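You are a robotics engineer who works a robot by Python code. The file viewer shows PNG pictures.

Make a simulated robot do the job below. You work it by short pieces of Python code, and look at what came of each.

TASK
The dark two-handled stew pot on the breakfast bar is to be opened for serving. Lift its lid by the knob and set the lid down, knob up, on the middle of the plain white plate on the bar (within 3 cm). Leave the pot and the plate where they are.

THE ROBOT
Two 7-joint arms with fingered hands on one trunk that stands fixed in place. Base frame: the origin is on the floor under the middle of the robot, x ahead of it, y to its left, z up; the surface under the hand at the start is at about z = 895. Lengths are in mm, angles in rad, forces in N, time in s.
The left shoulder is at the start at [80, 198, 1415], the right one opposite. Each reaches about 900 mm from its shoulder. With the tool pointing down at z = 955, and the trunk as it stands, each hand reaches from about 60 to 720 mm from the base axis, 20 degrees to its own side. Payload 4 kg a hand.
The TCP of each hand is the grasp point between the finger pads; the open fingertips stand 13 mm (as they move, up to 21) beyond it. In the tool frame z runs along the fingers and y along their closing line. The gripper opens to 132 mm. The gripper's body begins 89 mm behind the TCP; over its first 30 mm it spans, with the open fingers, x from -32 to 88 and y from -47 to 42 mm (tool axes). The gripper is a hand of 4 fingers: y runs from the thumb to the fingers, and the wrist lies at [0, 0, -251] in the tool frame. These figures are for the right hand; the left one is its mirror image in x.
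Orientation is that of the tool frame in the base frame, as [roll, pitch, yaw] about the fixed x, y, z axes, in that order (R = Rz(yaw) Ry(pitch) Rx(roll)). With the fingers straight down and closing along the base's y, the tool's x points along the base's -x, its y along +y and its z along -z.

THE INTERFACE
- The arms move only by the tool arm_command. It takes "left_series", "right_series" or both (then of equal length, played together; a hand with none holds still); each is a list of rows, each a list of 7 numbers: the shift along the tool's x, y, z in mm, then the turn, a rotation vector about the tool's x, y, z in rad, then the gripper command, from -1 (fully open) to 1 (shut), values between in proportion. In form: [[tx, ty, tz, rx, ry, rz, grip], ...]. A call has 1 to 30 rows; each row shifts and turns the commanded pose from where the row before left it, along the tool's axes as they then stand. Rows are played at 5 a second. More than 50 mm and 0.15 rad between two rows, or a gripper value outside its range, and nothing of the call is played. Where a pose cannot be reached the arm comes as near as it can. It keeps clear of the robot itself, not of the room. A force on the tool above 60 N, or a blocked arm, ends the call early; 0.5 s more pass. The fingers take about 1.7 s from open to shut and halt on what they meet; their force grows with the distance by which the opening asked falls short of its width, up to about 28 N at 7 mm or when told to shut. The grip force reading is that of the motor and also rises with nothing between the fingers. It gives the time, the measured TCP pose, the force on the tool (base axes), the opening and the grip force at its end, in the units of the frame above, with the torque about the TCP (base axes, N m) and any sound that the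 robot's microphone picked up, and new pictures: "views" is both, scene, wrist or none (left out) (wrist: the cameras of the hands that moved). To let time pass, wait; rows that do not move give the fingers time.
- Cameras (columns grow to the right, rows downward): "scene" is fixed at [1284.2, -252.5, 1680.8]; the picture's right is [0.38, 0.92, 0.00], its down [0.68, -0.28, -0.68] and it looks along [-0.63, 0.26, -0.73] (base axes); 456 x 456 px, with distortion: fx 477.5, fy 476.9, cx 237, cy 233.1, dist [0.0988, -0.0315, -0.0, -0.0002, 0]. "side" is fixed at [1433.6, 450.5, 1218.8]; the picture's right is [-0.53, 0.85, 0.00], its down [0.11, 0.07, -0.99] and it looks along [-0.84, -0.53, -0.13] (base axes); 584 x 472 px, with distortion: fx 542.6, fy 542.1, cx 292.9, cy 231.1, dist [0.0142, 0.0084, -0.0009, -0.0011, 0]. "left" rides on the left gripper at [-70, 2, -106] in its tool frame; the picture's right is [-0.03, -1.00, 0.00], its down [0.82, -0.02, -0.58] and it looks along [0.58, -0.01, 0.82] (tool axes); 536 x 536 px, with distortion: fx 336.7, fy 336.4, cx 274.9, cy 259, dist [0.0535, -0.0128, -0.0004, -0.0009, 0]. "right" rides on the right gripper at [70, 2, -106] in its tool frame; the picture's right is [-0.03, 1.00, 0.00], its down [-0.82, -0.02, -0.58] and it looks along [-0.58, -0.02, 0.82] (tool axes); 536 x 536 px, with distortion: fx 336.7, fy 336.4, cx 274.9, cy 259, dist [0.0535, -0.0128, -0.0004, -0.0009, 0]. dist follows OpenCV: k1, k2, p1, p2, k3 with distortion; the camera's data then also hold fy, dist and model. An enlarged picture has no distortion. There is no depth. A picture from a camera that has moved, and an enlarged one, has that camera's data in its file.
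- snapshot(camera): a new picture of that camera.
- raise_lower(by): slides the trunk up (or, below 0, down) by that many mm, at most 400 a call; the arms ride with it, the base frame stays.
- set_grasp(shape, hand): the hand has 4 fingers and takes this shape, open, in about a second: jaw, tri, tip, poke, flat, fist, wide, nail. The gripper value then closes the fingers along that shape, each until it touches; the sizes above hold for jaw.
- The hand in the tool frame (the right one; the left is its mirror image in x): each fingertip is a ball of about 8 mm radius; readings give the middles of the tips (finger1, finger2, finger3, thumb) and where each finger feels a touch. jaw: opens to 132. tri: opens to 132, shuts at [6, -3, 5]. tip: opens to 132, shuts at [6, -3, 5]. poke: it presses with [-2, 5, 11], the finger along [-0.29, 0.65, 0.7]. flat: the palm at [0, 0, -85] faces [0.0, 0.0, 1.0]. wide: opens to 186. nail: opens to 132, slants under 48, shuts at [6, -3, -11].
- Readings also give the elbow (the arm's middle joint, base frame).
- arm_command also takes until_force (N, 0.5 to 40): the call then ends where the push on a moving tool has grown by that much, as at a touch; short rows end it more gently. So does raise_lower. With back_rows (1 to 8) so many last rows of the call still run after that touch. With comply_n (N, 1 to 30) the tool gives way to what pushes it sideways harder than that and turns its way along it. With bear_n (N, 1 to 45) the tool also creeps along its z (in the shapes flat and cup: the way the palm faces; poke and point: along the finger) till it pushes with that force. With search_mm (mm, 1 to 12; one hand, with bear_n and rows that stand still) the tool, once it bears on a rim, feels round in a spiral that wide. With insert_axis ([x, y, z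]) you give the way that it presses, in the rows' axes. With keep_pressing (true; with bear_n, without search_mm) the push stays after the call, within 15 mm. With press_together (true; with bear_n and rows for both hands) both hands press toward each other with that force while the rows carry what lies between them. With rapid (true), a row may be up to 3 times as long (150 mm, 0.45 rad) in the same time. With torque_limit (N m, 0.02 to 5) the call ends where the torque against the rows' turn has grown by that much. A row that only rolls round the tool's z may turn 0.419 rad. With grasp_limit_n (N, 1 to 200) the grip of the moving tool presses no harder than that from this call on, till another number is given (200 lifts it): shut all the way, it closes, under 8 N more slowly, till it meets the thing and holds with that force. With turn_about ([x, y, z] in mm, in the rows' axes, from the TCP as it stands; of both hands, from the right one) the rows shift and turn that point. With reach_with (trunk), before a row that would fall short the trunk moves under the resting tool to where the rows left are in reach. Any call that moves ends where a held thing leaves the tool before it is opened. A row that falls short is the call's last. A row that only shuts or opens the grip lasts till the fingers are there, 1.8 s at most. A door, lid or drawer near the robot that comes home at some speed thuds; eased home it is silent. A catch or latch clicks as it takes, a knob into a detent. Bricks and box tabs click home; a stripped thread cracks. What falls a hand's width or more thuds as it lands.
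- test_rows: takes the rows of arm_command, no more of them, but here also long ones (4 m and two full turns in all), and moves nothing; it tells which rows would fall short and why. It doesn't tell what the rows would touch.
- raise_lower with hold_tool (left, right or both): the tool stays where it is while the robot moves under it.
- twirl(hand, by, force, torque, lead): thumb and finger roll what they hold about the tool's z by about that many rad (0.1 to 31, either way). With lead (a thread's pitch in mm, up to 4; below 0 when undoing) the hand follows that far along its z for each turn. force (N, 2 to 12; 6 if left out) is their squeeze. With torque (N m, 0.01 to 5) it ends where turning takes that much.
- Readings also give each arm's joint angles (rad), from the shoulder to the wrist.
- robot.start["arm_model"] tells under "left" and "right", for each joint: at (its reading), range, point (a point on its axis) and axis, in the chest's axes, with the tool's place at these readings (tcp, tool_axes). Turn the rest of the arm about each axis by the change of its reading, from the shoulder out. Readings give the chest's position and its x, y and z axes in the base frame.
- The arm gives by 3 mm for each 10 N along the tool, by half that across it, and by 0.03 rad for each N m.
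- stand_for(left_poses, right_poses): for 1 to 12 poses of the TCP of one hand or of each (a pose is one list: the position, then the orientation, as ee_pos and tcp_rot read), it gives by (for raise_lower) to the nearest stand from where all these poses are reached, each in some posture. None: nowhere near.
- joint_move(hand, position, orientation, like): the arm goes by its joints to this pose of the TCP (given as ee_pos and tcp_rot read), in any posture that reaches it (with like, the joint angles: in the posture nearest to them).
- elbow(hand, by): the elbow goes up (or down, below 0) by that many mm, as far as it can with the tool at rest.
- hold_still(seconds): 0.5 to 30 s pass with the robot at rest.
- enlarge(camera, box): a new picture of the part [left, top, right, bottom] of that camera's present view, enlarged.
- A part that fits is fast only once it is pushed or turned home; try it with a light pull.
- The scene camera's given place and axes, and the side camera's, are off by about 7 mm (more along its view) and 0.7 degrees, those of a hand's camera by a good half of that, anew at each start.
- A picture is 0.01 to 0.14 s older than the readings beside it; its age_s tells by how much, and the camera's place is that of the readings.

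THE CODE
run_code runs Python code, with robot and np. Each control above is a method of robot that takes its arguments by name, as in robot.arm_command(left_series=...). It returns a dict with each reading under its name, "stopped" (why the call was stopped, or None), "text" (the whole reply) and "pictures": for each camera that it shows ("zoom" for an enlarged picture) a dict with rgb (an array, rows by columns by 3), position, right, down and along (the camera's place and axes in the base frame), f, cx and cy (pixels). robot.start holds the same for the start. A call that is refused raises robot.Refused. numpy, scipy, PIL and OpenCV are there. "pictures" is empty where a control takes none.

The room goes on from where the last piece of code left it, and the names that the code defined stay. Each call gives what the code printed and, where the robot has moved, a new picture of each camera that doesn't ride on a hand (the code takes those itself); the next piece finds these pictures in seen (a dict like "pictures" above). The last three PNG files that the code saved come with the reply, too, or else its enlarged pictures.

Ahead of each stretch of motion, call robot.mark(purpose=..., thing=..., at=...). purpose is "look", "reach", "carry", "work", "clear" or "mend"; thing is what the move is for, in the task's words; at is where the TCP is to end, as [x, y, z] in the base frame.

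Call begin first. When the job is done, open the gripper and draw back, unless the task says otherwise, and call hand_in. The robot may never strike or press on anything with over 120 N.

Request:
begin()

```text
The code runs in /workdir/runs/start0.
clock: 0.0
left_ee_pos: [560.5, 300.7, 1223.4]
left_tcp_rot: [-3.141, 0.0, -3.142]
left_contact_force: [-0.4, -0.7, -0.1]
left_ft_torque: [0.01, -0.02, -0.02]
left_finger_gap: 132.1
left_finger_force: 0.1
left_shape: jaw
left_fingertips: [[-18.3, 73.4, 5.1], [17.6, 74.2, 5.2], [18.2, -74.0, 4.7], [-18.4, -74.1, 5.2]]
left_joint angles: [0.213, 0.396, 1.625, 0.035, 1.271, -2.833, 2.628]
left_elbow: [275.6, 238.6, 1367.3]
right_ee_pos: [593.2, -234.2, 1121.4]
right_tcp_rot: [3.141, 0.0, 3.141]
right_contact_force: [0.5, -0.2, 0.0]
right_ft_torque: [0.0, 0.02, -0.01]
right_finger_gap: 132.0
right_finger_force: 0.0
right_shape: jaw
right_fingertips: [[18.6, 74.5, 5.1], [-18.1, 73.8, 4.7], [-18.1, -73.5, 4.9], [18.8, -74.0, 4.9]]
right_joint angles: [0.073, 0.318, 1.093, 0.641, 1.885, 2.819, 0.241]
right_elbow: [301.4, -213.1, 1264.6]
trunk travel left (down, up): [-825.0, 15.0]
chest position: [4.8, 0.3, 1415.8]
chest axes: [[1.0, 0.0, -0.0031], [0.0, 1.0, -0.0002], [0.0031, 0.0002, 1.0]]
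at 0 s; pictures: scene, side
```

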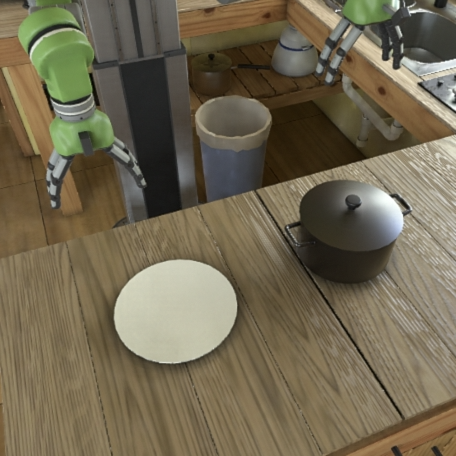

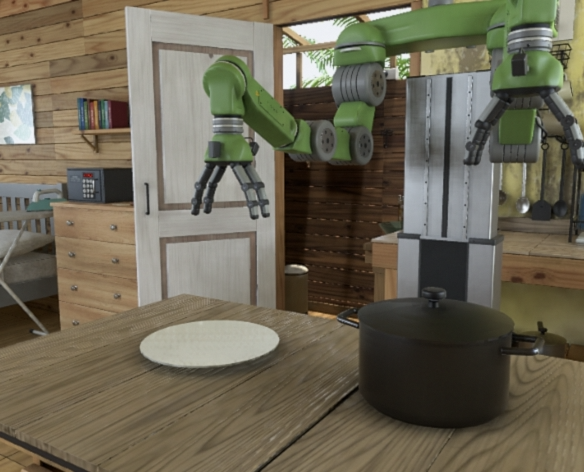

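```python
from PIL import Image
import cv2
print(robot.start.keys())
for k,v in robot.start['pictures'].items():
    print(k,{a:b for a,b in v.items() if a!='rgb'})
z1=robot.enlarge(camera='scene',box=[275,160,425,310])['pictures']['zoom']
z2=robot.enlarge(camera='side',box=[330,255,550,445])['pictures']['zoom']
print({a:b for a,b in z1.items() if a!='rgb'}, z1['rgb'].shape)
print({a:b for a,b in z2.items() if a!='rgb'}, z2['rgb'].shape)
L0=robot.snapshot(camera='left')['pictures']['left']
R0=robot.snapshot(camera='right')['pictures']['right']
Image.fromarray(z1['rgb']).save('z1.png');Image.fromarray(z2['rgb']).save('z2.png')
Image.fromarray(np.hstack([L0['rgb'],R0['rgb']])).save('w.png')
print({a:b for a,b in L0.items() if a!='rgb'})
```

```text
dict_keys(['stopped', 'text', 'clock', 'left_ee_pos', 'left_tcp_rot', 'left_contact_force', 'left_ft_torque', 'left_finger_gap', 'left_finger_force', 'left_shape', 'left_fingertips', 'left_joint angles', 'left_elbow', 'right_ee_pos', 'right_tcp_rot', 'right_contact_force', 'right_ft_torque', 'right_finger_gap', 'right_finger_force', 'right_shape', 'right_fingertips', 'right_joint angles', 'right_elbow', 'trunk travel left (down, up)', 'chest position', 'chest axes', 'pictures', 'arm_model'])
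scene {'position': array([1284.2, -252.5, 1680.8]), 'right': array([0.3823, 0.924 , 0.    ]), 'down': array([ 0.6767, -0.28  , -0.681 ]), 'along': array([-0.6292,  0.2604, -0.7323]), 'f': 477.5, 'cx': 237.0, 'cy': 233.1, 'fy': 476.9, 'dist': array([ 0.0988, -0.0315, -0.    , -0.0002,  0.    ]), 'model': 'radial', 'age_s': 0.071}
right {'position': array([ 523.6, -233.8, 1227.4]), 'right': array([ 2.490e-02,  9.997e-01, -6.000e-04]), 'down': array([ 0.8156, -0.02  ,  0.5782]), 'along': array([ 0.578 , -0.0149, -0.8159]), 'f': 336.7, 'cx': 274.9, 'cy': 259.0, 'fy': 336.4, 'dist': array([ 0.0535, -0.0128, -0.0004, -0.0009,  0.    ]), 'model': 'radial', 'age_s': 0.051}
left {'position': array([ 629.2,  301.7, 1330. ]), 'right': array([ 2.510e-02, -9.997e-01, -4.000e-04]), 'down': array([-0.8156, -0.0207,  0.5781]), 'along': array([-0.578 , -0.0141, -0.8159]), 'f': 336.7, 'cx': 274.9, 'cy': 259.0, 'fy': 336.4, 'dist': array([ 0.0535, -0.0128, -0.0004, -0.0009,  0.    ]), 'model': 'radial', 'age_s': 0.026}
side {'position': array([1433.6,  450.5, 1218.8]), 'right': array([-0.5334,  0.8459,  0.    ]), 'down': array([ 0.1134,  0.0715, -0.991 ]), 'along': array([-0.8383, -0.5285, -0.134 ]), 'f': 542.6, 'cx': 292.9, 'cy': 231.1, 'fy': 542.1, 'dist': array([ 0.0142,  0.0084, -0.0009, -0.0011,  0.    ]), 'model': 'radial', 'age_s': 0.13}
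{'position': array([1284.2, -252.5, 1680.8]), 'right': array([0.3823, 0.924 , 0.    ]), 'down': array([ 0.6767, -0.28  , -0.681 ]), 'along': array([-0.6292,  0.2604, -0.7323]), 'f': 1453.9, 'cx': -112.1, 'cy': 222.1, 'age_s': 0.071} (456, 456, 3)
{'position': array([1433.6,  450.5, 1218.8]), 'right': array([-0.5334,  0.8459,  0.    ]), 'down': array([ 0.1134,  0.0715, -0.991 ]), 'along': array([-0.8383, -0.5285, -0.134 ]), 'f': 1356.8, 'cx': -75.4, 'cy': -59.9, 'age_s': 0.13} (475, 584, 3)
{'position': array([ 629.2,  301.7, 1330. ]), 'right': array([ 2.510e-02, -9.997e-01, -4.000e-04]), 'down': array([-0.8156, -0.0207,  0.5781]), 'along': array([-0.578 , -0.0141, -0.8159]), 'f': 336.7, 'cx': 274.9, 'cy': 259.0, 'fy': 336.4, 'dist': array([ 0.0535, -0.0128, -0.0004, -0.0009,  0.    ]), 'model': 'radial', 'age_s': 0.026}
at 0 s; pictures: z1.png, z2.png, w.png
```

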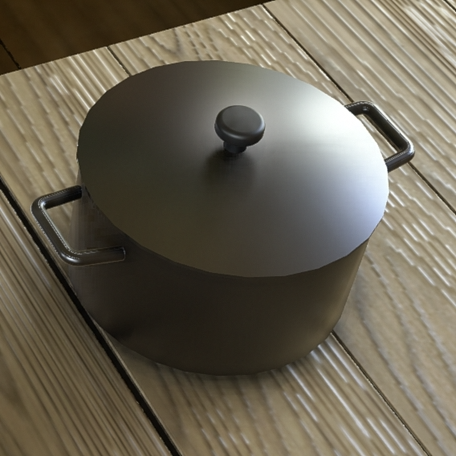

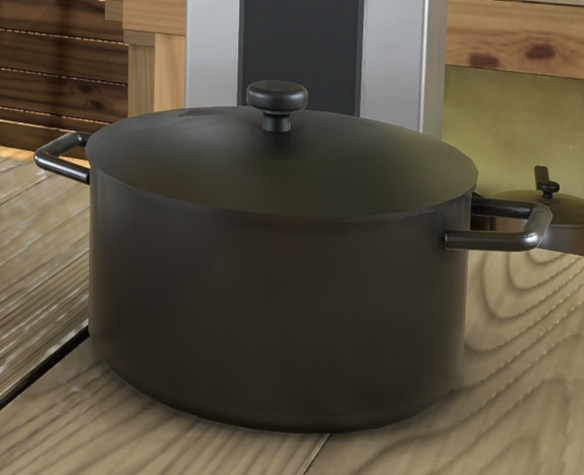

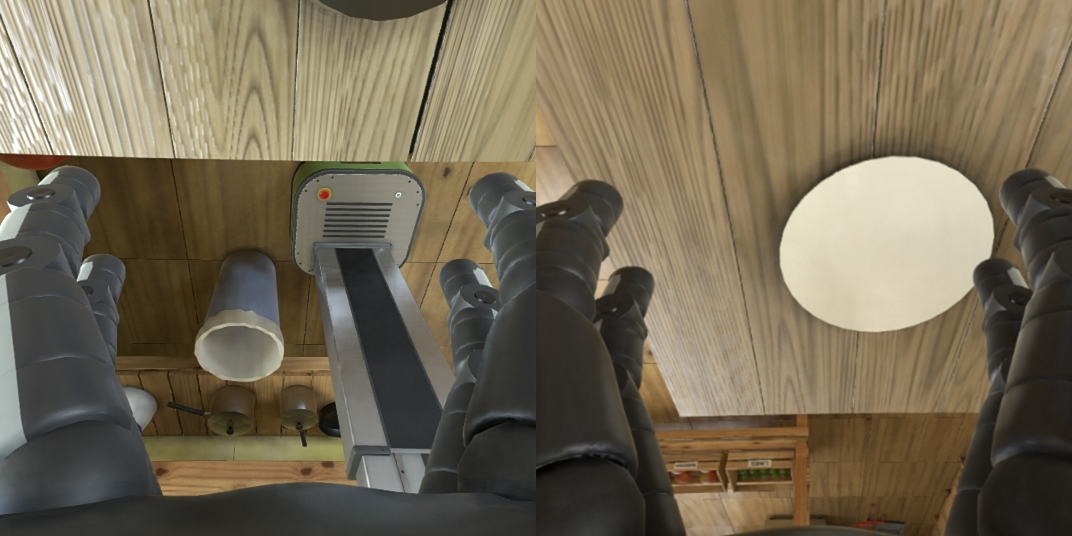

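```python
def ray(c,u,v):
    f=c['f'];fy=c.get('fy',f)
    if 'dist' in c and c['dist'] is not None:
        K=np.array([[f,0,c['cx']],[0,fy,c['cy']],[0,0,1.]])
        x,y=cv2.undistortPoints(np.array([[[u,v]]],float),K,np.array(c['dist'],float))[0,0]
    else: x,y=(u-c['cx'])/f,(v-c['cy'])/fy
    d=np.array(c['right'])*x+np.array(c['down'])*y+np.array(c['along'])
    return np.array(c['position'],float),d/np.linalg.norm(d)
def proj(c,P):
    P=np.atleast_2d(P)-c['position']
    X=np.stack([P@c['right'],P@c['down'],P@c['along']],1)
    f=c['f'];fy=c.get('fy',f)
    K=np.array([[f,0,c['cx']],[0,fy,c['cy']],[0,0,1.]])
    d=np.array(c['dist'],float) if c.get('dist') is not None else np.zeros(5)
    return cv2.projectPoints(X,np.zeros(3),np.zeros(3),K,d)[0][:,0]
def tri(rs):
    A=np.zeros((3,3));b=np.zeros(3)
    for o,d in rs:
        M=np.eye(3)-np.outer(d,d);A+=M;b+=M@o
    p=np.linalg.solve(A,b)
    return p,[np.linalg.norm(np.cross(p-o,d)) for o,d in rs]
def onz(c,u,v,z):
    o,d=ray(c,u,v);return o+d*(z-o[2])/d[2]
k,e=tri([ray(z1,240,124),ray(z2,277,95)]);print('knob',k,e)
print('knob dia',50/z1['f']*((k-z1['position'])@z1['along']),62/z2['f']*((k-z2['position'])@z2['along']))
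print('stem base',tri([ray(z1,235,149),ray(z2,277,129)]))
p1=robot.enlarge(camera='scene',box=[100,235,250,385])['pictures']['zoom']
p2=robot.enlarge(camera='side',box=[125,290,295,400])['pictures']['zoom']
k2=robot.enlarge(camera='side',box=[400,270,470,325])['pictures']['zoom']
Image.fromarray(p1['rgb']).save('z1.png');Image.fromarray(p2['rgb']).save('z2.png');Image.fromarray(k2['rgb']).save('z3.png')
print({a:b for a,b in k2.items() if a!='rgb'})
```

```text
knob [ 730.25740015  227.45778085 1034.05866642] [np.float64(5.335394977090282), np.float64(5.335394977089955)]
knob dia 32.57206027030798 33.46049947268202
stem base (array([ 731.60269523,  227.47722298, 1014.47661583]), [np.float64(6.815530906575094), np.float64(6.815530906575358)])
{'position': array([1433.6,  450.5, 1218.8]), 'right': array([-0.5334,  0.8459,  0.    ]), 'down': array([ 0.1134,  0.0715, -0.991 ]), 'along': array([-0.8383, -0.5285, -0.134 ]), 'f': 4532.4, 'cx': -895.0, 'cy': -317.9, 'age_s': 0.13}
at 0 s; pictures: z1.png, z2.png, z3.png
```

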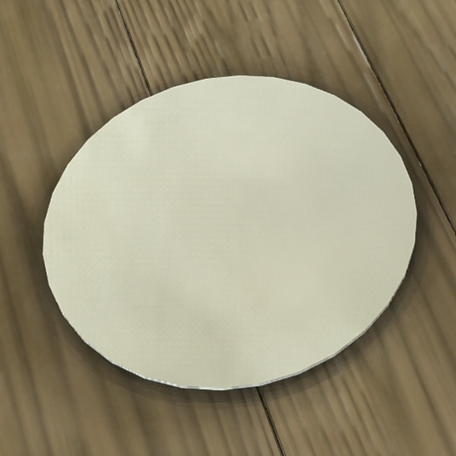

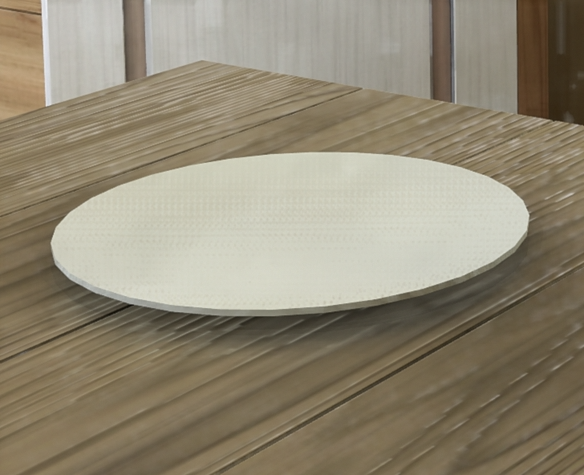

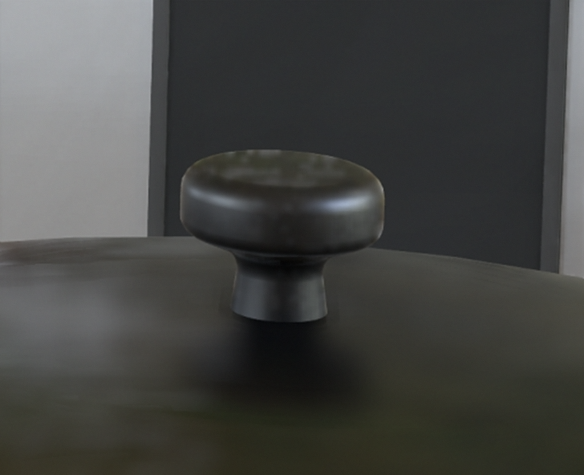

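```python
from scipy.optimize import least_squares
def plate_contour(c,seed,thr=None):
    im=c['rgb'].astype(float)
    g=cv2.GaussianBlur(im,(0,0),0.8)
    s=g[seed[1],seed[0]]
    m=(g[...,2]>s[2]*0.80)&(g[...,1]>s[1]*0.83)
    m=cv2.morphologyEx(m.astype(np.uint8),cv2.MORPH_OPEN,np.ones((7,7),np.uint8))
    n,l=cv2.connectedComponents(m)
    m=(l==l[seed[1],seed[0]]).astype(np.uint8)
    cs,_=cv2.findContours(m,cv2.RETR_EXTERNAL,cv2.CHAIN_APPROX_NONE)
    return max(cs,key=len)[:,0].astype(float)
def fitc(P):
    A=np.c_[2*P[:,0],2*P[:,1],np.ones(len(P))];s=np.linalg.lstsq(A,(P[:,:2]**2).sum(1),rcond=None)[0]
    r=np.sqrt(s[2]+s[0]**2+s[1]**2)
    return s[:2].round(1),round(r,1),round(np.std(np.linalg.norm(P[:,:2]-s[:2],axis=1)),2)
cp={'scene':(p1,plate_contour(p1,(230,230))),'side':(p2,plate_contour(p2,(290,230))),'right':(R0,plate_contour(R0,(350,245)))}
for z in (900,905,910,915,920,925):
    print(z,[(n,fitc(np.array([onz(c,u,v,z) for u,v in pts[::5]]))) for n,(c,pts) in cp.items()])
lid1=[(78,150),(85,119),(109,89),(142,71),(181,62),(222,61),(266,69),(307,85),(343,105),(369,134),(385,163),(389,196),(379,226),(356,250),(323,268),(283,276),(239,276),(194,268),(151,250),(115,223),(89,188)]
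lid2=[(86,149),(92,166),(120,182),(160,197),(215,208),(280,215),(350,217),(410,211),(455,199),(476,183),(478,170)]
for z in (985,990,995,1000,1005,1010):
    print(z,fitc(np.array([onz(z1,u,v,z) for u,v in lid1])),fitc(np.array([onz(z2,u,v,z) for u,v in lid2])))
for nm,(u,v) in dict(top=(283,166),headmid=(282,210),under=(281,250),base=(280,312)).items():
    o,d=ray(k2,u,v);t=np.linalg.norm(k[:2]-o[:2])/np.linalg.norm(d[:2]);print(nm,o+t*d)
```

```text
900 [('scene', (array([ 748.4, -159. ]), np.float64(118.0), np.float64(0.39))), ('side', (array([ 731. , -163.8]), np.float64(118.9), np.float64(1.21))), ('right', (array([ 757.7, -155.1]), np.float64(121.6), np.float64(1.95)))]
905 [('scene', (array([ 751.8, -159.6]), np.float64(117.2), np.float64(0.39))), ('side', (array([ 742. , -154.2]), np.float64(117.0), np.float64(1.19))), ('right', (array([ 754.1, -156.3]), np.float64(119.8), np.float64(1.92)))]
910 [('scene', (array([ 755.3, -160.2]), np.float64(116.5), np.float64(0.39))), ('side', (array([ 753. , -144.5]), np.float64(115.2), np.float64(1.17))), ('right', (array([ 750.5, -157.5]), np.float64(117.9), np.float64(1.89)))]
915 [('scene', (array([ 758.7, -160.8]), np.float64(115.7), np.float64(0.39))), ('side', (array([ 764. , -134.9]), np.float64(113.3), np.float64(1.15))), ('right', (array([ 746.9, -158.7]), np.float64(116.1), np.float64(1.86)))]
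920 [('scene', (array([ 762.1, -161.4]), np.float64(115.0), np.float64(0.38))), ('side', (array([ 775.1, -125.3]), np.float64(111.4), np.float64(1.13))), ('right', (array([ 743.4, -159.9]), np.float64(114.2), np.float64(1.83)))]
925 [('scene', (array([ 765.6, -162. ]), np.float64(114.2), np.float64(0.38))), ('side', (array([ 786.1, -115.6]), np.float64(109.6), np.float64(1.11))), ('right', (array([ 739.8, -161.1]), np.float64(112.3), np.float64(1.8)))]
985 (array([723.5, 232.5]), np.float64(104.1), np.float64(0.92)) (array([661.7, 209. ]), np.float64(112.4), np.float64(0.87))
990 (array([727.6, 229. ]), np.float64(103.4), np.float64(0.91)) (array([678.2, 214.1]), np.float64(110.0), np.float64(0.85))
995 (array([731.6, 225.6]), np.float64(102.6), np.float64(0.9)) (array([694.7, 219.3]), np.float64(107.6), np.float64(0.84))
1000 (array([735.6, 222.1]), np.float64(101.9), np.float64(0.9)) (array([711.2, 224.4]), np.float64(105.2), np.float64(0.82))
1005 (array([739.7, 218.6]), np.float64(101.1), np.float64(0.89)) (array([727.7, 229.6]), np.float64(102.8), np.float64(0.8))
1010 (array([743.7, 215.1]), np.float64(100.4), np.float64(0.88)) (array([744.2, 234.8]), np.float64(100.4), np.float64(0.78))
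top [ 729.2233697   230.74512071 1043.73011064]
headmid [ 729.19691611  230.82992989 1036.46949157]
under [ 729.17703819  230.89368142 1029.85153493]
base [ 729.12057357  231.07488289 1019.56870216]
at 0 s; pictures: none, as the robot has not moved
```

```python
import json
am=robot.start['arm_model']
print(am['left'])
from scipy.spatial.transform import Rotation as Rot
def rpy(R): return Rot.from_matrix(R).as_euler('xyz')
def Rof(r): return Rot.from_euler('xyz',r).as_matrix()
Rd=np.diag([-1.,1,-1])
def Rtool(yaw,tilt,roll=0):
    # fingers lean forward (along heading yaw) by tilt; roll about tool z
    return Rot.from_euler('z',yaw,degrees=True).as_matrix()@Rot.from_euler('y',-tilt,degrees=True).as_matrix()@Rd@Rot.from_euler('z',roll,degrees=True).as_matrix()
print(Rtool(0,30)[:,2])
for tilt in (0,10,20,25,30,35,40,45):
    a=list([731,227,1033])+list(rpy(Rtool(0,tilt)))
    b=list([752,-157,940])+list(rpy(Rtool(-28,tilt)))
    ar=list([731,227,1033])+list(rpy(Rtool(33,tilt)))
    br=list([752,-157,940])+list(rpy(Rtool(3,tilt)))
    out=[]
    for kw in (dict(left_poses=[a]),dict(left_poses=[b]),dict(left_poses=[a,b]),dict(right_poses=[ar]),dict(right_poses=[br]),dict(right_poses=[ar,br])):
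        r=robot.stand_for(**kw);out.append(r.get('by'))
    print(tilt,out)
print(r)
```

```text
{'at': [0.21241, 0.39584, 1.6249, 0.03543, 1.2699, -2.83319, 2.62777], 'range': [[-1.8675, 1.8675], [-1.15192, 2.16421], [-0.45379, 1.65806], [0.03491, 2.56563], [-2.86234, 2.86234], [-2.86234, 2.86234], [-3.00197, 3.00197]], 'point': [[75.3, 197.2, 100.5], [75.6, 197.3, 0.4], [139.4, 210.9, -154.3], [271.6, 239.5, -48.4], [372.4, 261.3, -34.5], [551.5, 299.9, 62.9], [551.9, 300.0, -7.1]], 'axis': [[-0.0031, -0.0002, 1.0], [0.2108, -0.9775, 0.0005], [0.2108, -0.9775, 0.0005], [0.2108, -0.9775, 0.0005], [-0.8632, -0.1864, -0.4692], [-0.757, -0.4256, 0.4958], [-0.0056, -0.0004, 1.0]], 'slides': [False, False, False, False, False, False, False], 'tcp': [552.9, 300.0, -188.4], 'tool_axes': [[-1.0, 0.0003, -0.0056], [0.0003, 1.0, 0.0004], [0.0056, 0.0004, -1.0]]}
[ 0.5        0.        -0.8660254]
0 [None, None, None, None, None, None]
10 [-100.0, None, None, None, None, None]
20 [-100.0, None, None, None, -200.0, None]
25 [-100.0, None, None, None, -200.0, None]
30 [-100.0, None, None, None, -200.0, None]
35 [-100.0, None, None, None, -200.0, None]
40 [-100.0, -300.0, -200.0, None, -200.0, None]
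45 [0.0, -300.0, -300.0, -200.0, -200.0, -200.0]
{'stopped': None, 'text': 'by: -200.0', 'by': -200.0, 'pictures': {}}
at 0 s; pictures: scene, side
```

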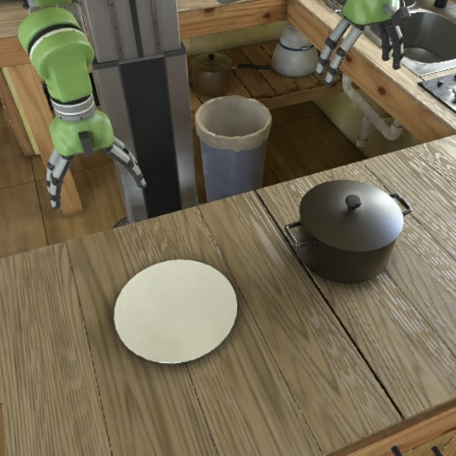

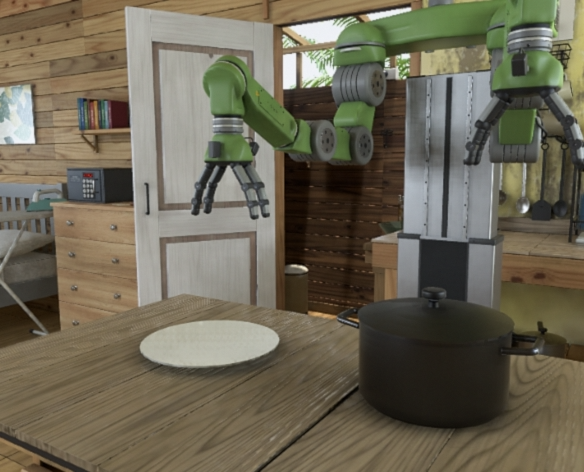

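```python
print(am['right'])
ch0=np.array(robot.start['chest position']);chA=np.array(robot.start['chest axes']).T
def fk(h,q,dz=0,pts=False):
    m=am[h];R=np.eye(3);t=np.zeros(3);P=[]
    for i in range(7):
        a=np.array(m['axis'][i]);a=a/np.linalg.norm(a);p=np.array(m['point'][i])
        P.append(R@p+t)
        Ri=Rot.from_rotvec(a*(q[i]-m['at'][i])).as_matrix()
        t=t+R@(p-Ri@p);R=R@Ri
    pos=R@np.array(m['tcp'])+t;Rt=R@np.array(m['tool_axes']).T
    f=lambda x: chA@x+ch0+[0,0,dz]
    if pts: return [f(p) for p in P]+[f(pos)]
    return f(pos),chA@Rt
for h in ('left','right'): print(fk(h,robot.start[h+'_joint angles']))
def ik(h,p,R,dz,q0,mar=0.03,w=0.05):
    rg=np.array(am[h]['range']);lo=rg[:,0]+mar;hi=rg[:,1]-mar
    q0=np.clip(q0,lo+1e-4,hi-1e-4)
    def res(q):
        pp,RR=fk(h,q,dz)
        return np.r_[pp-p,300*Rot.from_matrix(RR@R.T).as_rotvec(),w*(q-q0)]
    s=least_squares(res,q0,bounds=(lo,hi),max_nfev=60)
    return s.x,np.linalg.norm(s.fun[:3]),np.linalg.norm(s.fun[3:6])/300
for h in ('left','right'):
    q=robot.start[h+'_joint angles']
    print(h,[np.round(p) for p in fk(h,q,0,True)])
    # max wrist reach vs height
    rg=np.array(am[h]['range']);best={}
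    for a in np.linspace(*rg[1],60):
        for b in np.linspace(*rg[2],25):
            for c in np.linspace(rg[3][0],1.2,8):
                w=fk(h,[0,a,b,c,0,0,0],0,True)[5];kz=int(round((w[2]-1415)/40))*40
                best[kz]=max(best.get(kz,-1e9),round(w[0]))
    print(sorted(best.items()))
    break
```

```text
{'at': [0.074, 0.31835, 1.09327, 0.64141, 1.8853, 2.81853, 0.24086], 'range': [[-1.8675, 1.8675], [-1.15192, 2.16421], [-0.45379, 1.65806], [0.03491, 2.56563], [-2.86234, 2.86234], [-2.86234, 2.86234], [-3.00197, 3.00197]], 'point': [[75.3, -197.8, 100.4], [75.6, -197.8, 0.3], [128.6, -201.7, -159.0], [299.6, -214.3, -149.5], [402.5, -222.0, -135.9], [585.5, -235.6, -39.1], [585.9, -235.6, -109.1]], 'axis': [[0.0031, 0.0002, -1.0], [-0.074, -0.9973, -0.0004], [-0.074, -0.9973, -0.0004], [-0.074, -0.9973, -0.0004], [0.8821, -0.0656, 0.4664], [0.8441, 0.2062, -0.495], [0.0063, -0.0004, -1.0]], 'slides': [False, False, False, False, False, False, False], 'tcp': [587.1, -235.7, -290.4], 'tool_axes': [[-1.0, 0.0002, -0.0063], [0.0002, 1.0, -0.0004], [0.0063, -0.0004, -1.0]]}
(array([ 557.10120146,  300.2626471 , 1225.62313546]), array([[-1.00001709e+00, -1.00362287e-04,  2.62013098e-03],
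       [-1.05665112e-04,  9.99999706e-01, -9.30090259e-04],
       [-2.62015435e-03, -9.32027943e-04, -1.00001672e+00]]))
(array([ 590.81217675, -234.90056909, 1123.20588011]), array([[-1.00002251e+00, -2.88702137e-04,  2.05653388e-03],
       [-2.87615698e-04,  1.00000000e+00, -3.91968036e-04],
       [-2.05634138e-03, -3.93817932e-04, -1.00002256e+00]]))
left [array([  80.,  198., 1516.]), array([  80.,  198., 1416.]), array([ 144.,  211., 1261.]), array([ 276.,  240., 1367.]), array([ 377.,  262., 1380.]), array([ 556.,  300., 1477.]), array([ 557.,  301., 1407.]), array([ 557.,  300., 1226.])]
[(-640, 258), (-600, 360), (-560, 433), (-520, 487), (-480, 532), (-440, 569), (-400, 602), (-360, 628), (-320, 651), (-280, 668), (-240, 687), (-200, 700), (-160, 711), (-120, 719), (-80, 724), (-40, 726), (0, 727), (40, 726), (80, 723), (120, 718), (160, 711), (200, 702), (240, 689), (280, 670), (320, 651), (360, 629), (400, 604), (440, 564), (480, 522), (520, 459), (560, 376)]
at 0 s; pictures: none, as the robot has not moved
```

```python
rng=np.random.default_rng(0)
def head(h,p):
    s=np.array([80,198 if h=='left' else -198]);return np.degrees(np.arctan2(p[1]-s[1],p[0]-s[0]))
KN=np.array([731,227,1031.]);PL=np.array([752,-157,938.])
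for h,p in (('left',PL),('right',KN)):
  for dz in (-100,-150,-200,-250):
    for tilt in (30,33,36,40):
        R=Rtool(head(h,p),tilt)
        w=p-251*R[:,2];s=np.array([80,198 if h=='left' else -198,1416+dz])
        q,e,er=ik(h,p,R,dz,np.array(robot.start[h+'_joint angles']),mar=0.0)
        print(h,dz,tilt,round(np.linalg.norm(w-s)),q.round(2),round(e,1),round(er,3), robot.stand_for(**{h+'_poses':[list(p)+list(rpy(R))]}).get('by') if dz==-100 else '')
```

```text
left -100 30 655 [-0.49  1.32 -0.21  0.33  0.28 -1.06  1.85] 5.1 0.01 None
left -100 33 645 [-0.49  1.17 -0.01  0.31  0.28 -1.04  1.85] 0.0 0.0 None
left -100 36 637 [-0.49  0.98  0.22  0.3   0.28 -1.03  1.85] 0.0 0.0 -300.0
left -100 40 627 [-0.49  0.83  0.37  0.34  0.26 -0.98  1.83] 0.0 0.0 -300.0
left -150 30 644 [-0.49  1.22  0.05  0.3   0.34 -1.23  1.91] 0.0 0.0 
left -150 33 634 [-0.49  1.04  0.28  0.29  0.33 -1.21  1.9 ] 0.0 0.0 
left -150 36 625 [-0.49  0.92  0.41  0.3   0.32 -1.18  1.89] 0.0 0.0 
left -150 40 614 [-0.49  0.79  0.54  0.33  0.3  -1.12  1.87] 0.0 0.0 
left -200 30 637 [-0.49  1.18  0.22  0.29  0.39 -1.37  1.96] 0.0 0.0 
left -200 33 627 [-0.49  1.03  0.39  0.29  0.38 -1.34  1.95] 0.0 0.0 
left -200 36 617 [-0.49  0.92  0.51  0.31  0.37 -1.31  1.94] 0.0 0.0 
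left -200 40 605 [-0.49  0.8   0.63  0.33  0.35 -1.24  1.91] 0.0 0.0 
left -250 30 635 [-0.49  1.21  0.28  0.28  0.43 -1.48  2.  ] 0.0 0.0 
left -250 33 624 [-0.49  1.08  0.44  0.29  0.42 -1.46  1.99] 0.0 0.0 
left -250 36 613 [-0.49  0.97  0.56  0.3   0.41 -1.42  1.98] 0.0 0.0 
left -250 40 600 [-0.49  0.84  0.68  0.33  0.38 -1.36  1.95] 0.0 0.0 
right -100 30 655 [-0.58  1.46 -0.21  0.33  2.8   1.23  1.23] 5.3 0.012 None
right -100 33 645 [-0.58  1.31 -0.04  0.37  2.79  1.25  1.22] 0.0 0.0 None
right -100 36 635 [-0.58  1.12  0.15  0.45  2.79  1.28  1.21] 0.0 0.0 None
right -100 40 623 [-0.58  0.97  0.27  0.52  2.79  1.25  1.22] 0.0 0.0 None
right -150 30 652 [-0.58  1.54 -0.21  0.33  2.77  1.33  1.2 ] 3.0 0.007 
right -150 33 641 [-0.58  1.3   0.06  0.4   2.74  1.4   1.17] 0.0 0.0 
right -150 36 631 [-0.58  1.14  0.21  0.47  2.74  1.41  1.17] 0.0 0.0 
right -150 40 618 [-0.58  1.    0.32  0.54  2.75  1.38  1.18] 0.0 0.0 
right -200 30 653 [-0.58  1.62 -0.21  0.33  2.73  1.43  1.16] 3.3 0.008 
right -200 33 641 [-0.58  1.38  0.06  0.4   2.71  1.5   1.14] 0.0 0.0 
right -200 36 630 [-0.58  1.21  0.22  0.47  2.7   1.51  1.13] 0.0 0.0 
right -200 40 616 [-0.58  1.07  0.34  0.54  2.71  1.49  1.14] 0.0 0.0 
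right -250 30 657 [-0.58  1.69 -0.21  0.33  2.7   1.51  1.13] 6.0 0.015 
right -250 33 645 [-0.58  1.54 -0.04  0.37  2.69  1.54  1.12] 0.0 0.0 
right -250 36 634 [-0.58  1.33  0.18  0.44  2.67  1.58  1.1 ] 0.0 0.0 
right -250 40 619 [-0.58  1.17  0.33  0.52  2.68  1.57  1.11] 0.0 0.0
at 0 s; pictures: scene, side
```

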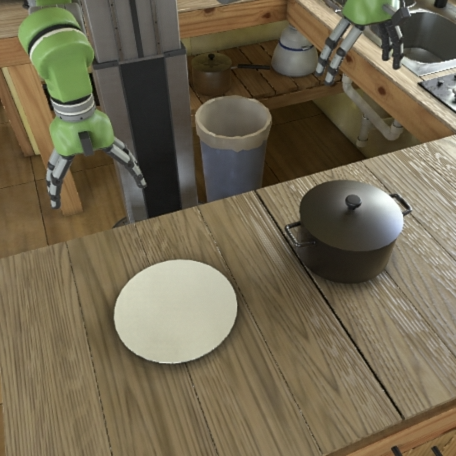

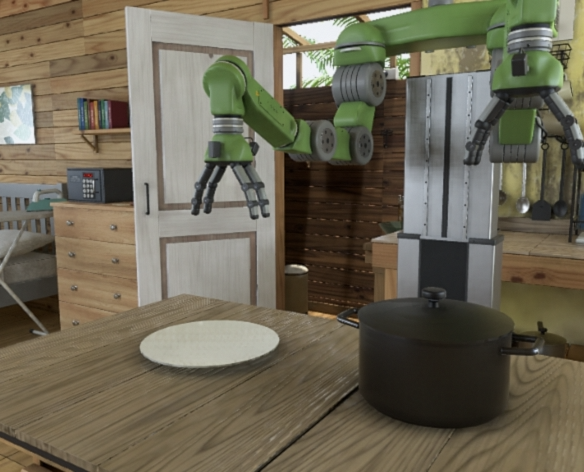

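```python
S0=robot.start['pictures']['scene'];D0=robot.start['pictures']['side']
print('edge',onz(S0,0,258,895),onz(S0,255,190,895),onz(S0,455,136,895),onz(L0,100,157,895),onz(L0,500,163,895),onz(R0,145,416,895),onz(R0,400,413,895))
a=robot.enlarge(camera='side',box=[450,60,584,180])['pictures']['zoom']
b=robot.enlarge(camera='side',box=[175,120,290,230])['pictures']['zoom']
c=robot.enlarge(camera='scene',box=[30,90,160,220])['pictures']['zoom']
Image.fromarray(a['rgb']).save('z1.png');Image.fromarray(b['rgb']).save('z2.png');Image.fromarray(c['rgb']).save('z3.png')
def tipsW(r,h):
    return np.array(r[h+'_ee_pos'])+np.array(r[h+'_fingertips'])@Rof(r[h+'_tcp_rot']).T
print(proj(a,tipsW(robot.start,'left')));print(proj(b,tipsW(robot.start,'right')));print(proj(c,tipsW(robot.start,'right')))
```

```text
edge [ 484.89003744 -460.06192072  895.        ] [492.43725927 122.91873573 895.        ] [502.85161903 707.89984647 895.        ] [475.92605214 522.66329742 895.        ] [480.4590004    6.96103572 895.        ] [1092.91235115 -477.02765853  895.        ] [1095.07049263  -29.04788834  895.        ]
[[517.56781882 386.96540182]
 [529.85316604 387.18370743]
 [117.2202017  385.54652594]
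 [ 92.72112464 386.84997508]]
[[423.58627157 391.79309101]
 [373.67092199 397.67565855]
 [121.9259702  381.67800713]
 [173.54044251 375.65604416]]
[[368.19269381 268.76303448]
 [384.72246379 311.0238508 ]
 [ 89.30472433 387.23522624]
 [ 77.52929339 340.71334127]]
at 0 s; pictures: z1.png, z2.png, z3.png
```

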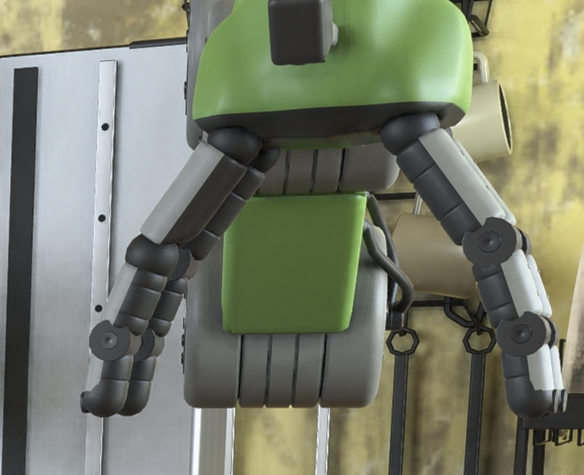

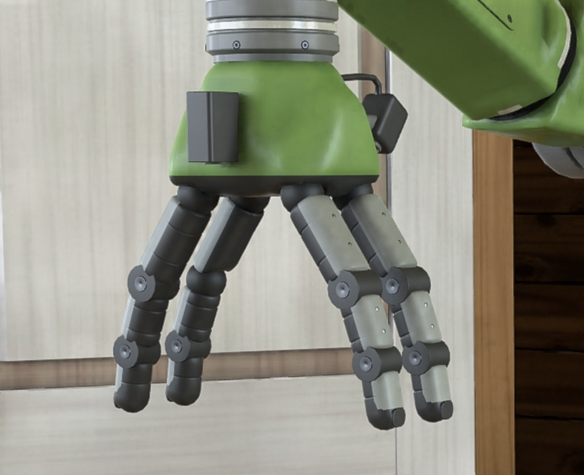

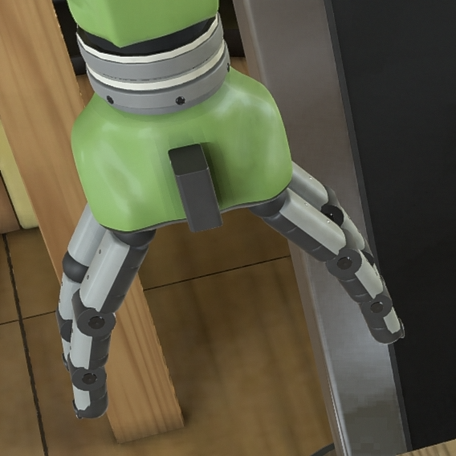

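```python
def corr_rot(pairs):
    A=[];B=[]
    for c,uv,P in pairs:
        o,d=ray(c,*uv);A.append(d);e=P-o;B.append(e/np.linalg.norm(e))
    a_=np.mean(A,0);b_=np.mean(B,0);a_/=np.linalg.norm(a_);b_/=np.linalg.norm(b_)
    return Rot.from_rotvec(np.cross(a_,b_)).as_matrix()
TL=tipsW(robot.start,'left');TR=tipsW(robot.start,'right')
Cside=corr_rot([(a,(524,398),TL[0]),(a,(131,397),TL[2]),(a,(104,397),TL[3]),(b,(432,405),TR[0]),(b,(383,412),TR[1]),(b,(132,395),TR[2]),(b,(183,390),TR[3])])
Cscene=corr_rot([(c,(387,327),TR[1]),(c,(92,403),TR[2])])
def fix(cam,C):
    d=dict(cam)
    for k_ in ('right','down','along'): d[k_]=C@np.array(cam[k_])
    return d
print(tri([ray(fix(z1,Cscene),240,126),ray(fix(k2,Cside),282,206)]))
for z in (908,912,916):
    print(z,[(n,fitc(np.array([onz(fix(cc,{'scene':Cscene,'side':Cside,'right':np.eye(3)}[n]),u,v,z) for u,v in pts[::5]]))) for n,(cc,pts) in cp.items()])
from scipy.spatial.transform import Slerp
def rows_from(p0,R0_,poses,grips):
    rows=[];p=np.array(p0,float);R=R0_
    for (pp,RR),g in zip(poses,grips):
        rows.append([float(x) for x in np.r_[R.T@(pp-p),Rot.from_matrix(R.T@RR).as_rotvec(),g]]);p=np.array(pp,float);R=RR
    return rows
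def ease(n):
    s=np.arange(1,n+1)/n
    return 0.35*s+0.65*(s*s*(3-2*s))
def line(p0,Ra,p1,Rb,n):
    sl=Slerp([0,1],Rot.from_matrix([Ra,Rb]))
    return [(np.array(p0)+(np.array(p1)-np.array(p0))*s,sl(min(s,1)).as_matrix()) for s in ease(n)]
def pose(r,h): return np.array(r[h+'_ee_pos'],float),Rof(r[h+'_tcp_rot'])
pl,Rl=pose(robot.start,'left');pr,Rr=pose(robot.start,'right')
for T in (40,42):
    Rg=Rtool(-5,T);Rp=Rtool(-28,T)
    way=[(np.array([680,234,1235.]),Rg),(np.array([738,229,1052+125.]),Rg),(np.array([738,229,1105+125.]),Rg),(np.array([759,-161,1105+125.]),Rp),(np.array([759,-161,958+215.]),Rp)]
    print(T,robot.test_rows(left_series=rows_from(pl,Rl,way,[0]*5))['text'])
for p,R in (([570,-340,1200],Rd),([580,-340,1210],Rtool(-15,15))):
    print(robot.test_rows(right_series=rows_from(pr,Rr,[(np.array(p,float),R)],[-1]))['text'])
```

```text
(array([ 728.27550839,  225.13789612, 1038.55968436]), [np.float64(2.7182451287124243), np.float64(2.718245128712261)])
908 [('scene', (array([ 743.5, -158.3]), np.float64(117.9), np.float64(0.59))), ('side', (array([ 738.6, -161.8]), np.float64(118.9), np.float64(1.17))), ('right', (array([ 751.9, -157. ]), np.float64(118.7), np.float64(1.9)))]
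912 [('scene', (array([ 746.3, -158.8]), np.float64(117.3), np.float64(0.59))), ('side', (array([ 747.6, -153.9]), np.float64(117.4), np.float64(1.16))), ('right', (array([ 749.1, -158. ]), np.float64(117.2), np.float64(1.88)))]
916 [('scene', (array([ 749.1, -159.3]), np.float64(116.7), np.float64(0.59))), ('side', (array([ 756.5, -146.1]), np.float64(115.9), np.float64(1.14))), ('right', (array([ 746.2, -158.9]), np.float64(115.7), np.float64(1.85)))]
40 every row is in reach
left fingertips at the last pose, as now bent (base frame): [[807.0, -104.0, 1181.0], [783.0, -91.0, 1158.0], [714.0, -222.0, 1158.0], [738.0, -235.0, 1181.0]]
42 every row is in reach
left fingertips at the last pose, as now bent (base frame): [[807.0, -104.0, 1182.0], [783.0, -91.0, 1158.0], [714.0, -222.0, 1158.0], [738.0, -235.0, 1182.0]]
every row is in reach
right fingertips at the last pose, as now bent (base frame): [[551.0, -267.0, 1196.0], [587.0, -267.0, 1196.0], [587.0, -415.0, 1196.0], [551.0, -415.0, 1196.0]]
every row is in reach
right fingertips at the last pose, as now bent (base frame): [[583.0, -266.0, 1201.0], [616.0, -275.0, 1211.0], [578.0, -418.0, 1211.0], [545.0, -409.0, 1201.0]]
at 0 s; pictures: scene, side
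```

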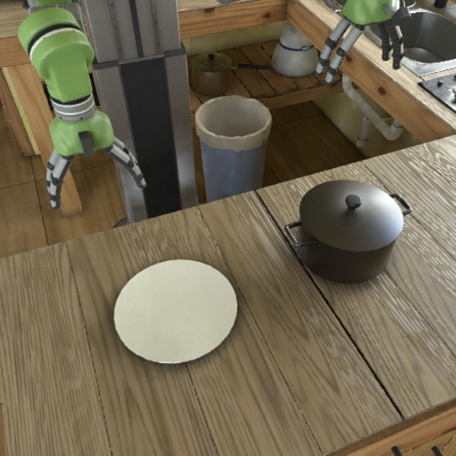

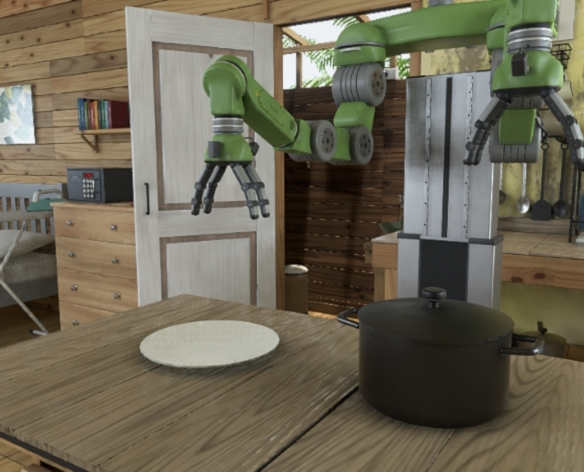

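```python
Rg=Rtool(-5,40);Rp=Rtool(-28,40)
n=10
Lw=line(pl,Rl,[692,230,1232],Rg,n)
Rw=line(pr,Rr,[570,-340,1200],Rd,n)
robot.mark(purpose='reach',thing='knob of the stew pot lid',at=[692,230,1107])
r=robot.arm_command(left_series=rows_from(pl,Rl,Lw,list(np.linspace(-0.9,0.0,n))),right_series=rows_from(pr,Rr,Rw,[-1]*n))
print(r['text'])
if r['stopped'] is None and np.linalg.norm(np.array(r['left_ee_pos'])-[692,230,1232])<8 and r['right_ee_pos'][2]>1190:
    r=robot.raise_lower(by=-125)
    print(r['text'])
L1=robot.snapshot(camera='left')['pictures']['left']
Image.fromarray(L1['rgb']).save('w.png')
print(tipsW(r,'left'));print(proj(L1,[728,225,1044]),proj(L1,tipsW(r,'left')))
```

```text
clock: 3.1
left_ee_pos: [689.6, 229.8, 1231.2]
left_tcp_rot: [-3.141, 0.697, 3.059]
left_contact_force: [-1.2, 0.8, -0.9]
left_ft_torque: [-0.01, 0.02, -0.03]
left_finger_gap: 66.0
left_finger_force: 0.0
left_shape: jaw
left_fingertips: [[-17.7, 41.1, 4.8], [17.8, 41.2, 5.3], [17.6, -41.9, 5.4], [-18.0, -41.1, 5.1]]
left_joint angles: [0.103, 0.155, 1.182, 0.979, 0.777, -1.988, 2.089]
left_elbow: [276.3, 218.9, 1245.2]
right_ee_pos: [568.5, -341.0, 1200.8]
right_tcp_rot: [3.141, -0.001, 3.141]
right_contact_force: [-0.2, -0.5, 0.0]
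right_ft_torque: [-0.04, 0.01, 0.01]
right_finger_gap: 132.0
right_finger_force: 0.1
right_shape: jaw
right_fingertips: [[18.6, 74.5, 5.1], [-18.1, 73.8, 4.7], [-18.1, -73.5, 4.9], [18.8, -74.0, 4.9]]
right_joint angles: [0.288, 0.421, 1.48, 0.129, 1.957, 2.74, 0.098]
right_elbow: [287.7, -258.4, 1352.2]
left joints allow a turn about the tool's z of: [5.236, -1.047]
right joints allow a turn about the tool's z of: [2.967, -3.142]
trunk travel left (down, up): [-825.0, 15.0]
chest position: [3.9, -1.3, 1416.6]
chest axes: [[1.0, 0.0, -0.0029], [0.0, 1.0, 0.0004], [0.0029, -0.0004, 1.0]]
clock: 5.2
left_ee_pos: [689.8, 229.8, 1107.9]
left_tcp_rot: [3.141, 0.698, 3.057]
left_contact_force: [-0.2, 0.0, 0.2]
left_ft_torque: [-0.01, 0.01, 0.01]
left_finger_gap: 66.0
left_finger_force: 0.1
left_shape: jaw
left_fingertips: [[-17.7, 41.1, 4.8], [17.8, 41.2, 5.3], [17.6, -41.9, 5.4], [-18.0, -41.1, 5.1]]
left_joint angles: [0.103, 0.164, 1.159, 0.997, 0.778, -1.991, 2.091]
left_elbow: [278.0, 217.5, 1122.8]
right_ee_pos: [568.2, -342.6, 1077.2]
right_tcp_rot: [3.141, 0.0, 3.141]
right_contact_force: [0.2, 0.0, 0.2]
right_ft_torque: [-0.03, -0.02, -0.01]
right_finger_gap: 132.0
right_finger_force: 0.2
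right_shape: jaw
right_fingertips: [[18.6, 74.5, 5.1], [-18.1, 73.8, 4.7], [-18.1, -73.5, 4.9], [18.8, -74.0, 4.9]]
right_joint angles: [0.288, 0.417, 1.464, 0.157, 1.93, 2.77, 0.072]
right_elbow: [284.3, -259.1, 1226.8]
trunk travel left (down, up): [-700.0, 140.0]
chest position: [3.3, -1.3, 1292.4]
chest axes: [[1.0, 0.0, -0.0028], [0.0, 1.0, 0.0003], [0.0028, -0.0003, 1.0]]
[[ 709.84311375  269.35078546 1115.61679729]
 [ 683.07141529  271.7215482  1092.41839981]
 [ 676.29840853  188.89772205 1092.43259278]
 [ 703.35023469  187.40655447 1115.54244178]]
[[275.85119322 189.26664689]] [[158.251591   188.33732084]
 [173.52597495 267.50972142]
 [371.28723076 270.92162408]
 [388.42692674 192.71339122]]
at 5 s; pictures: scene, side, w.png
```

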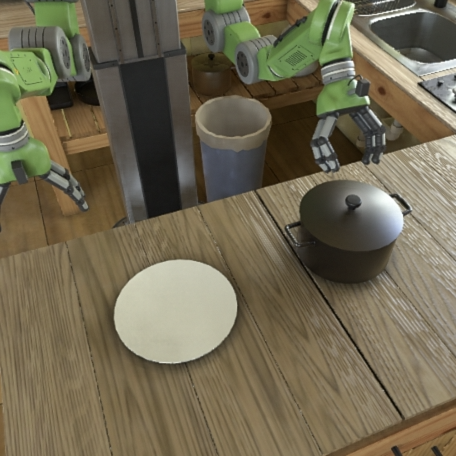

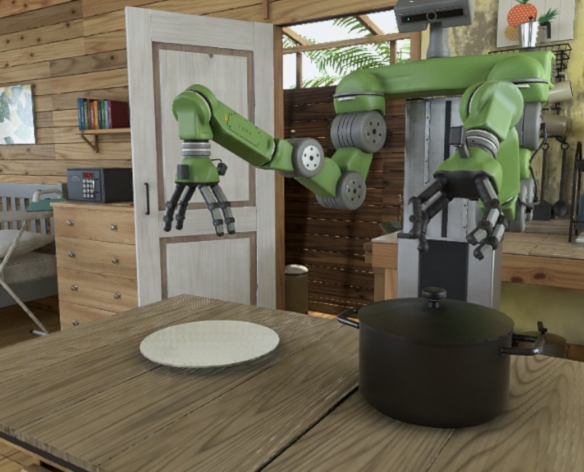

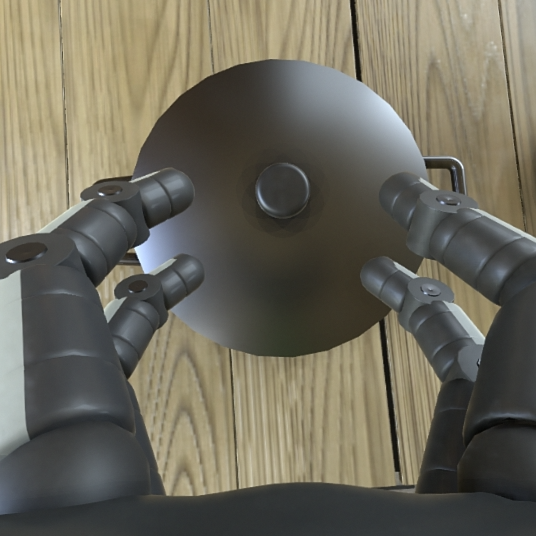

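```python
r1=r
wz=robot.enlarge(camera='left',box=[140,110,430,400])['pictures']['zoom']
sz=robot.enlarge(camera='side',box=[390,200,520,320])['pictures']['zoom']
cz=robot.enlarge(camera='scene',box=[300,125,400,225])['pictures']['zoom']
def draw(cam,P,name,rad=8):
    im=cam['rgb'].copy()
    for p,uv in zip(P,proj(cam,P)):
        rr=rad*cam['f']/((p-cam['position'])@cam['along'])
        cv2.circle(im,(int(round(uv[0])),int(round(uv[1]))),int(round(rr)),(255,0,0),1)
        cv2.circle(im,(int(round(uv[0])),int(round(uv[1]))),1,(255,255,0),-1)
    Image.fromarray(im).resize((im.shape[1]*2,im.shape[0]*2),Image.LANCZOS).save(name)
    print(name,(proj(cam,P)*2).round(1).tolist())
P=np.vstack([tipsW(r1,'left'),[728.3,225.1,1038.5]])
draw(wz,P,'z1.png');draw(fix(sz,Cside),P,'z2.png');draw(fix(cz,Cscene),P,'z3.png')
```

```text
z1.png [[67.8, 288.8], [122.8, 581.6], [856.7, 594.4], [918.9, 304.5], [500.8, 298.6]]
z2.png [[717.6, 313.5], [766.5, 429.0], [313.9, 382.1], [258.1, 273.8], [406.2, 753.3]]
z3.png [[695.0, 301.0], [611.9, 313.6], [261.3, 388.8], [336.9, 379.0], [495.5, 685.0]]
at 5 s; pictures: z1.png, z2.png, z3.png
```

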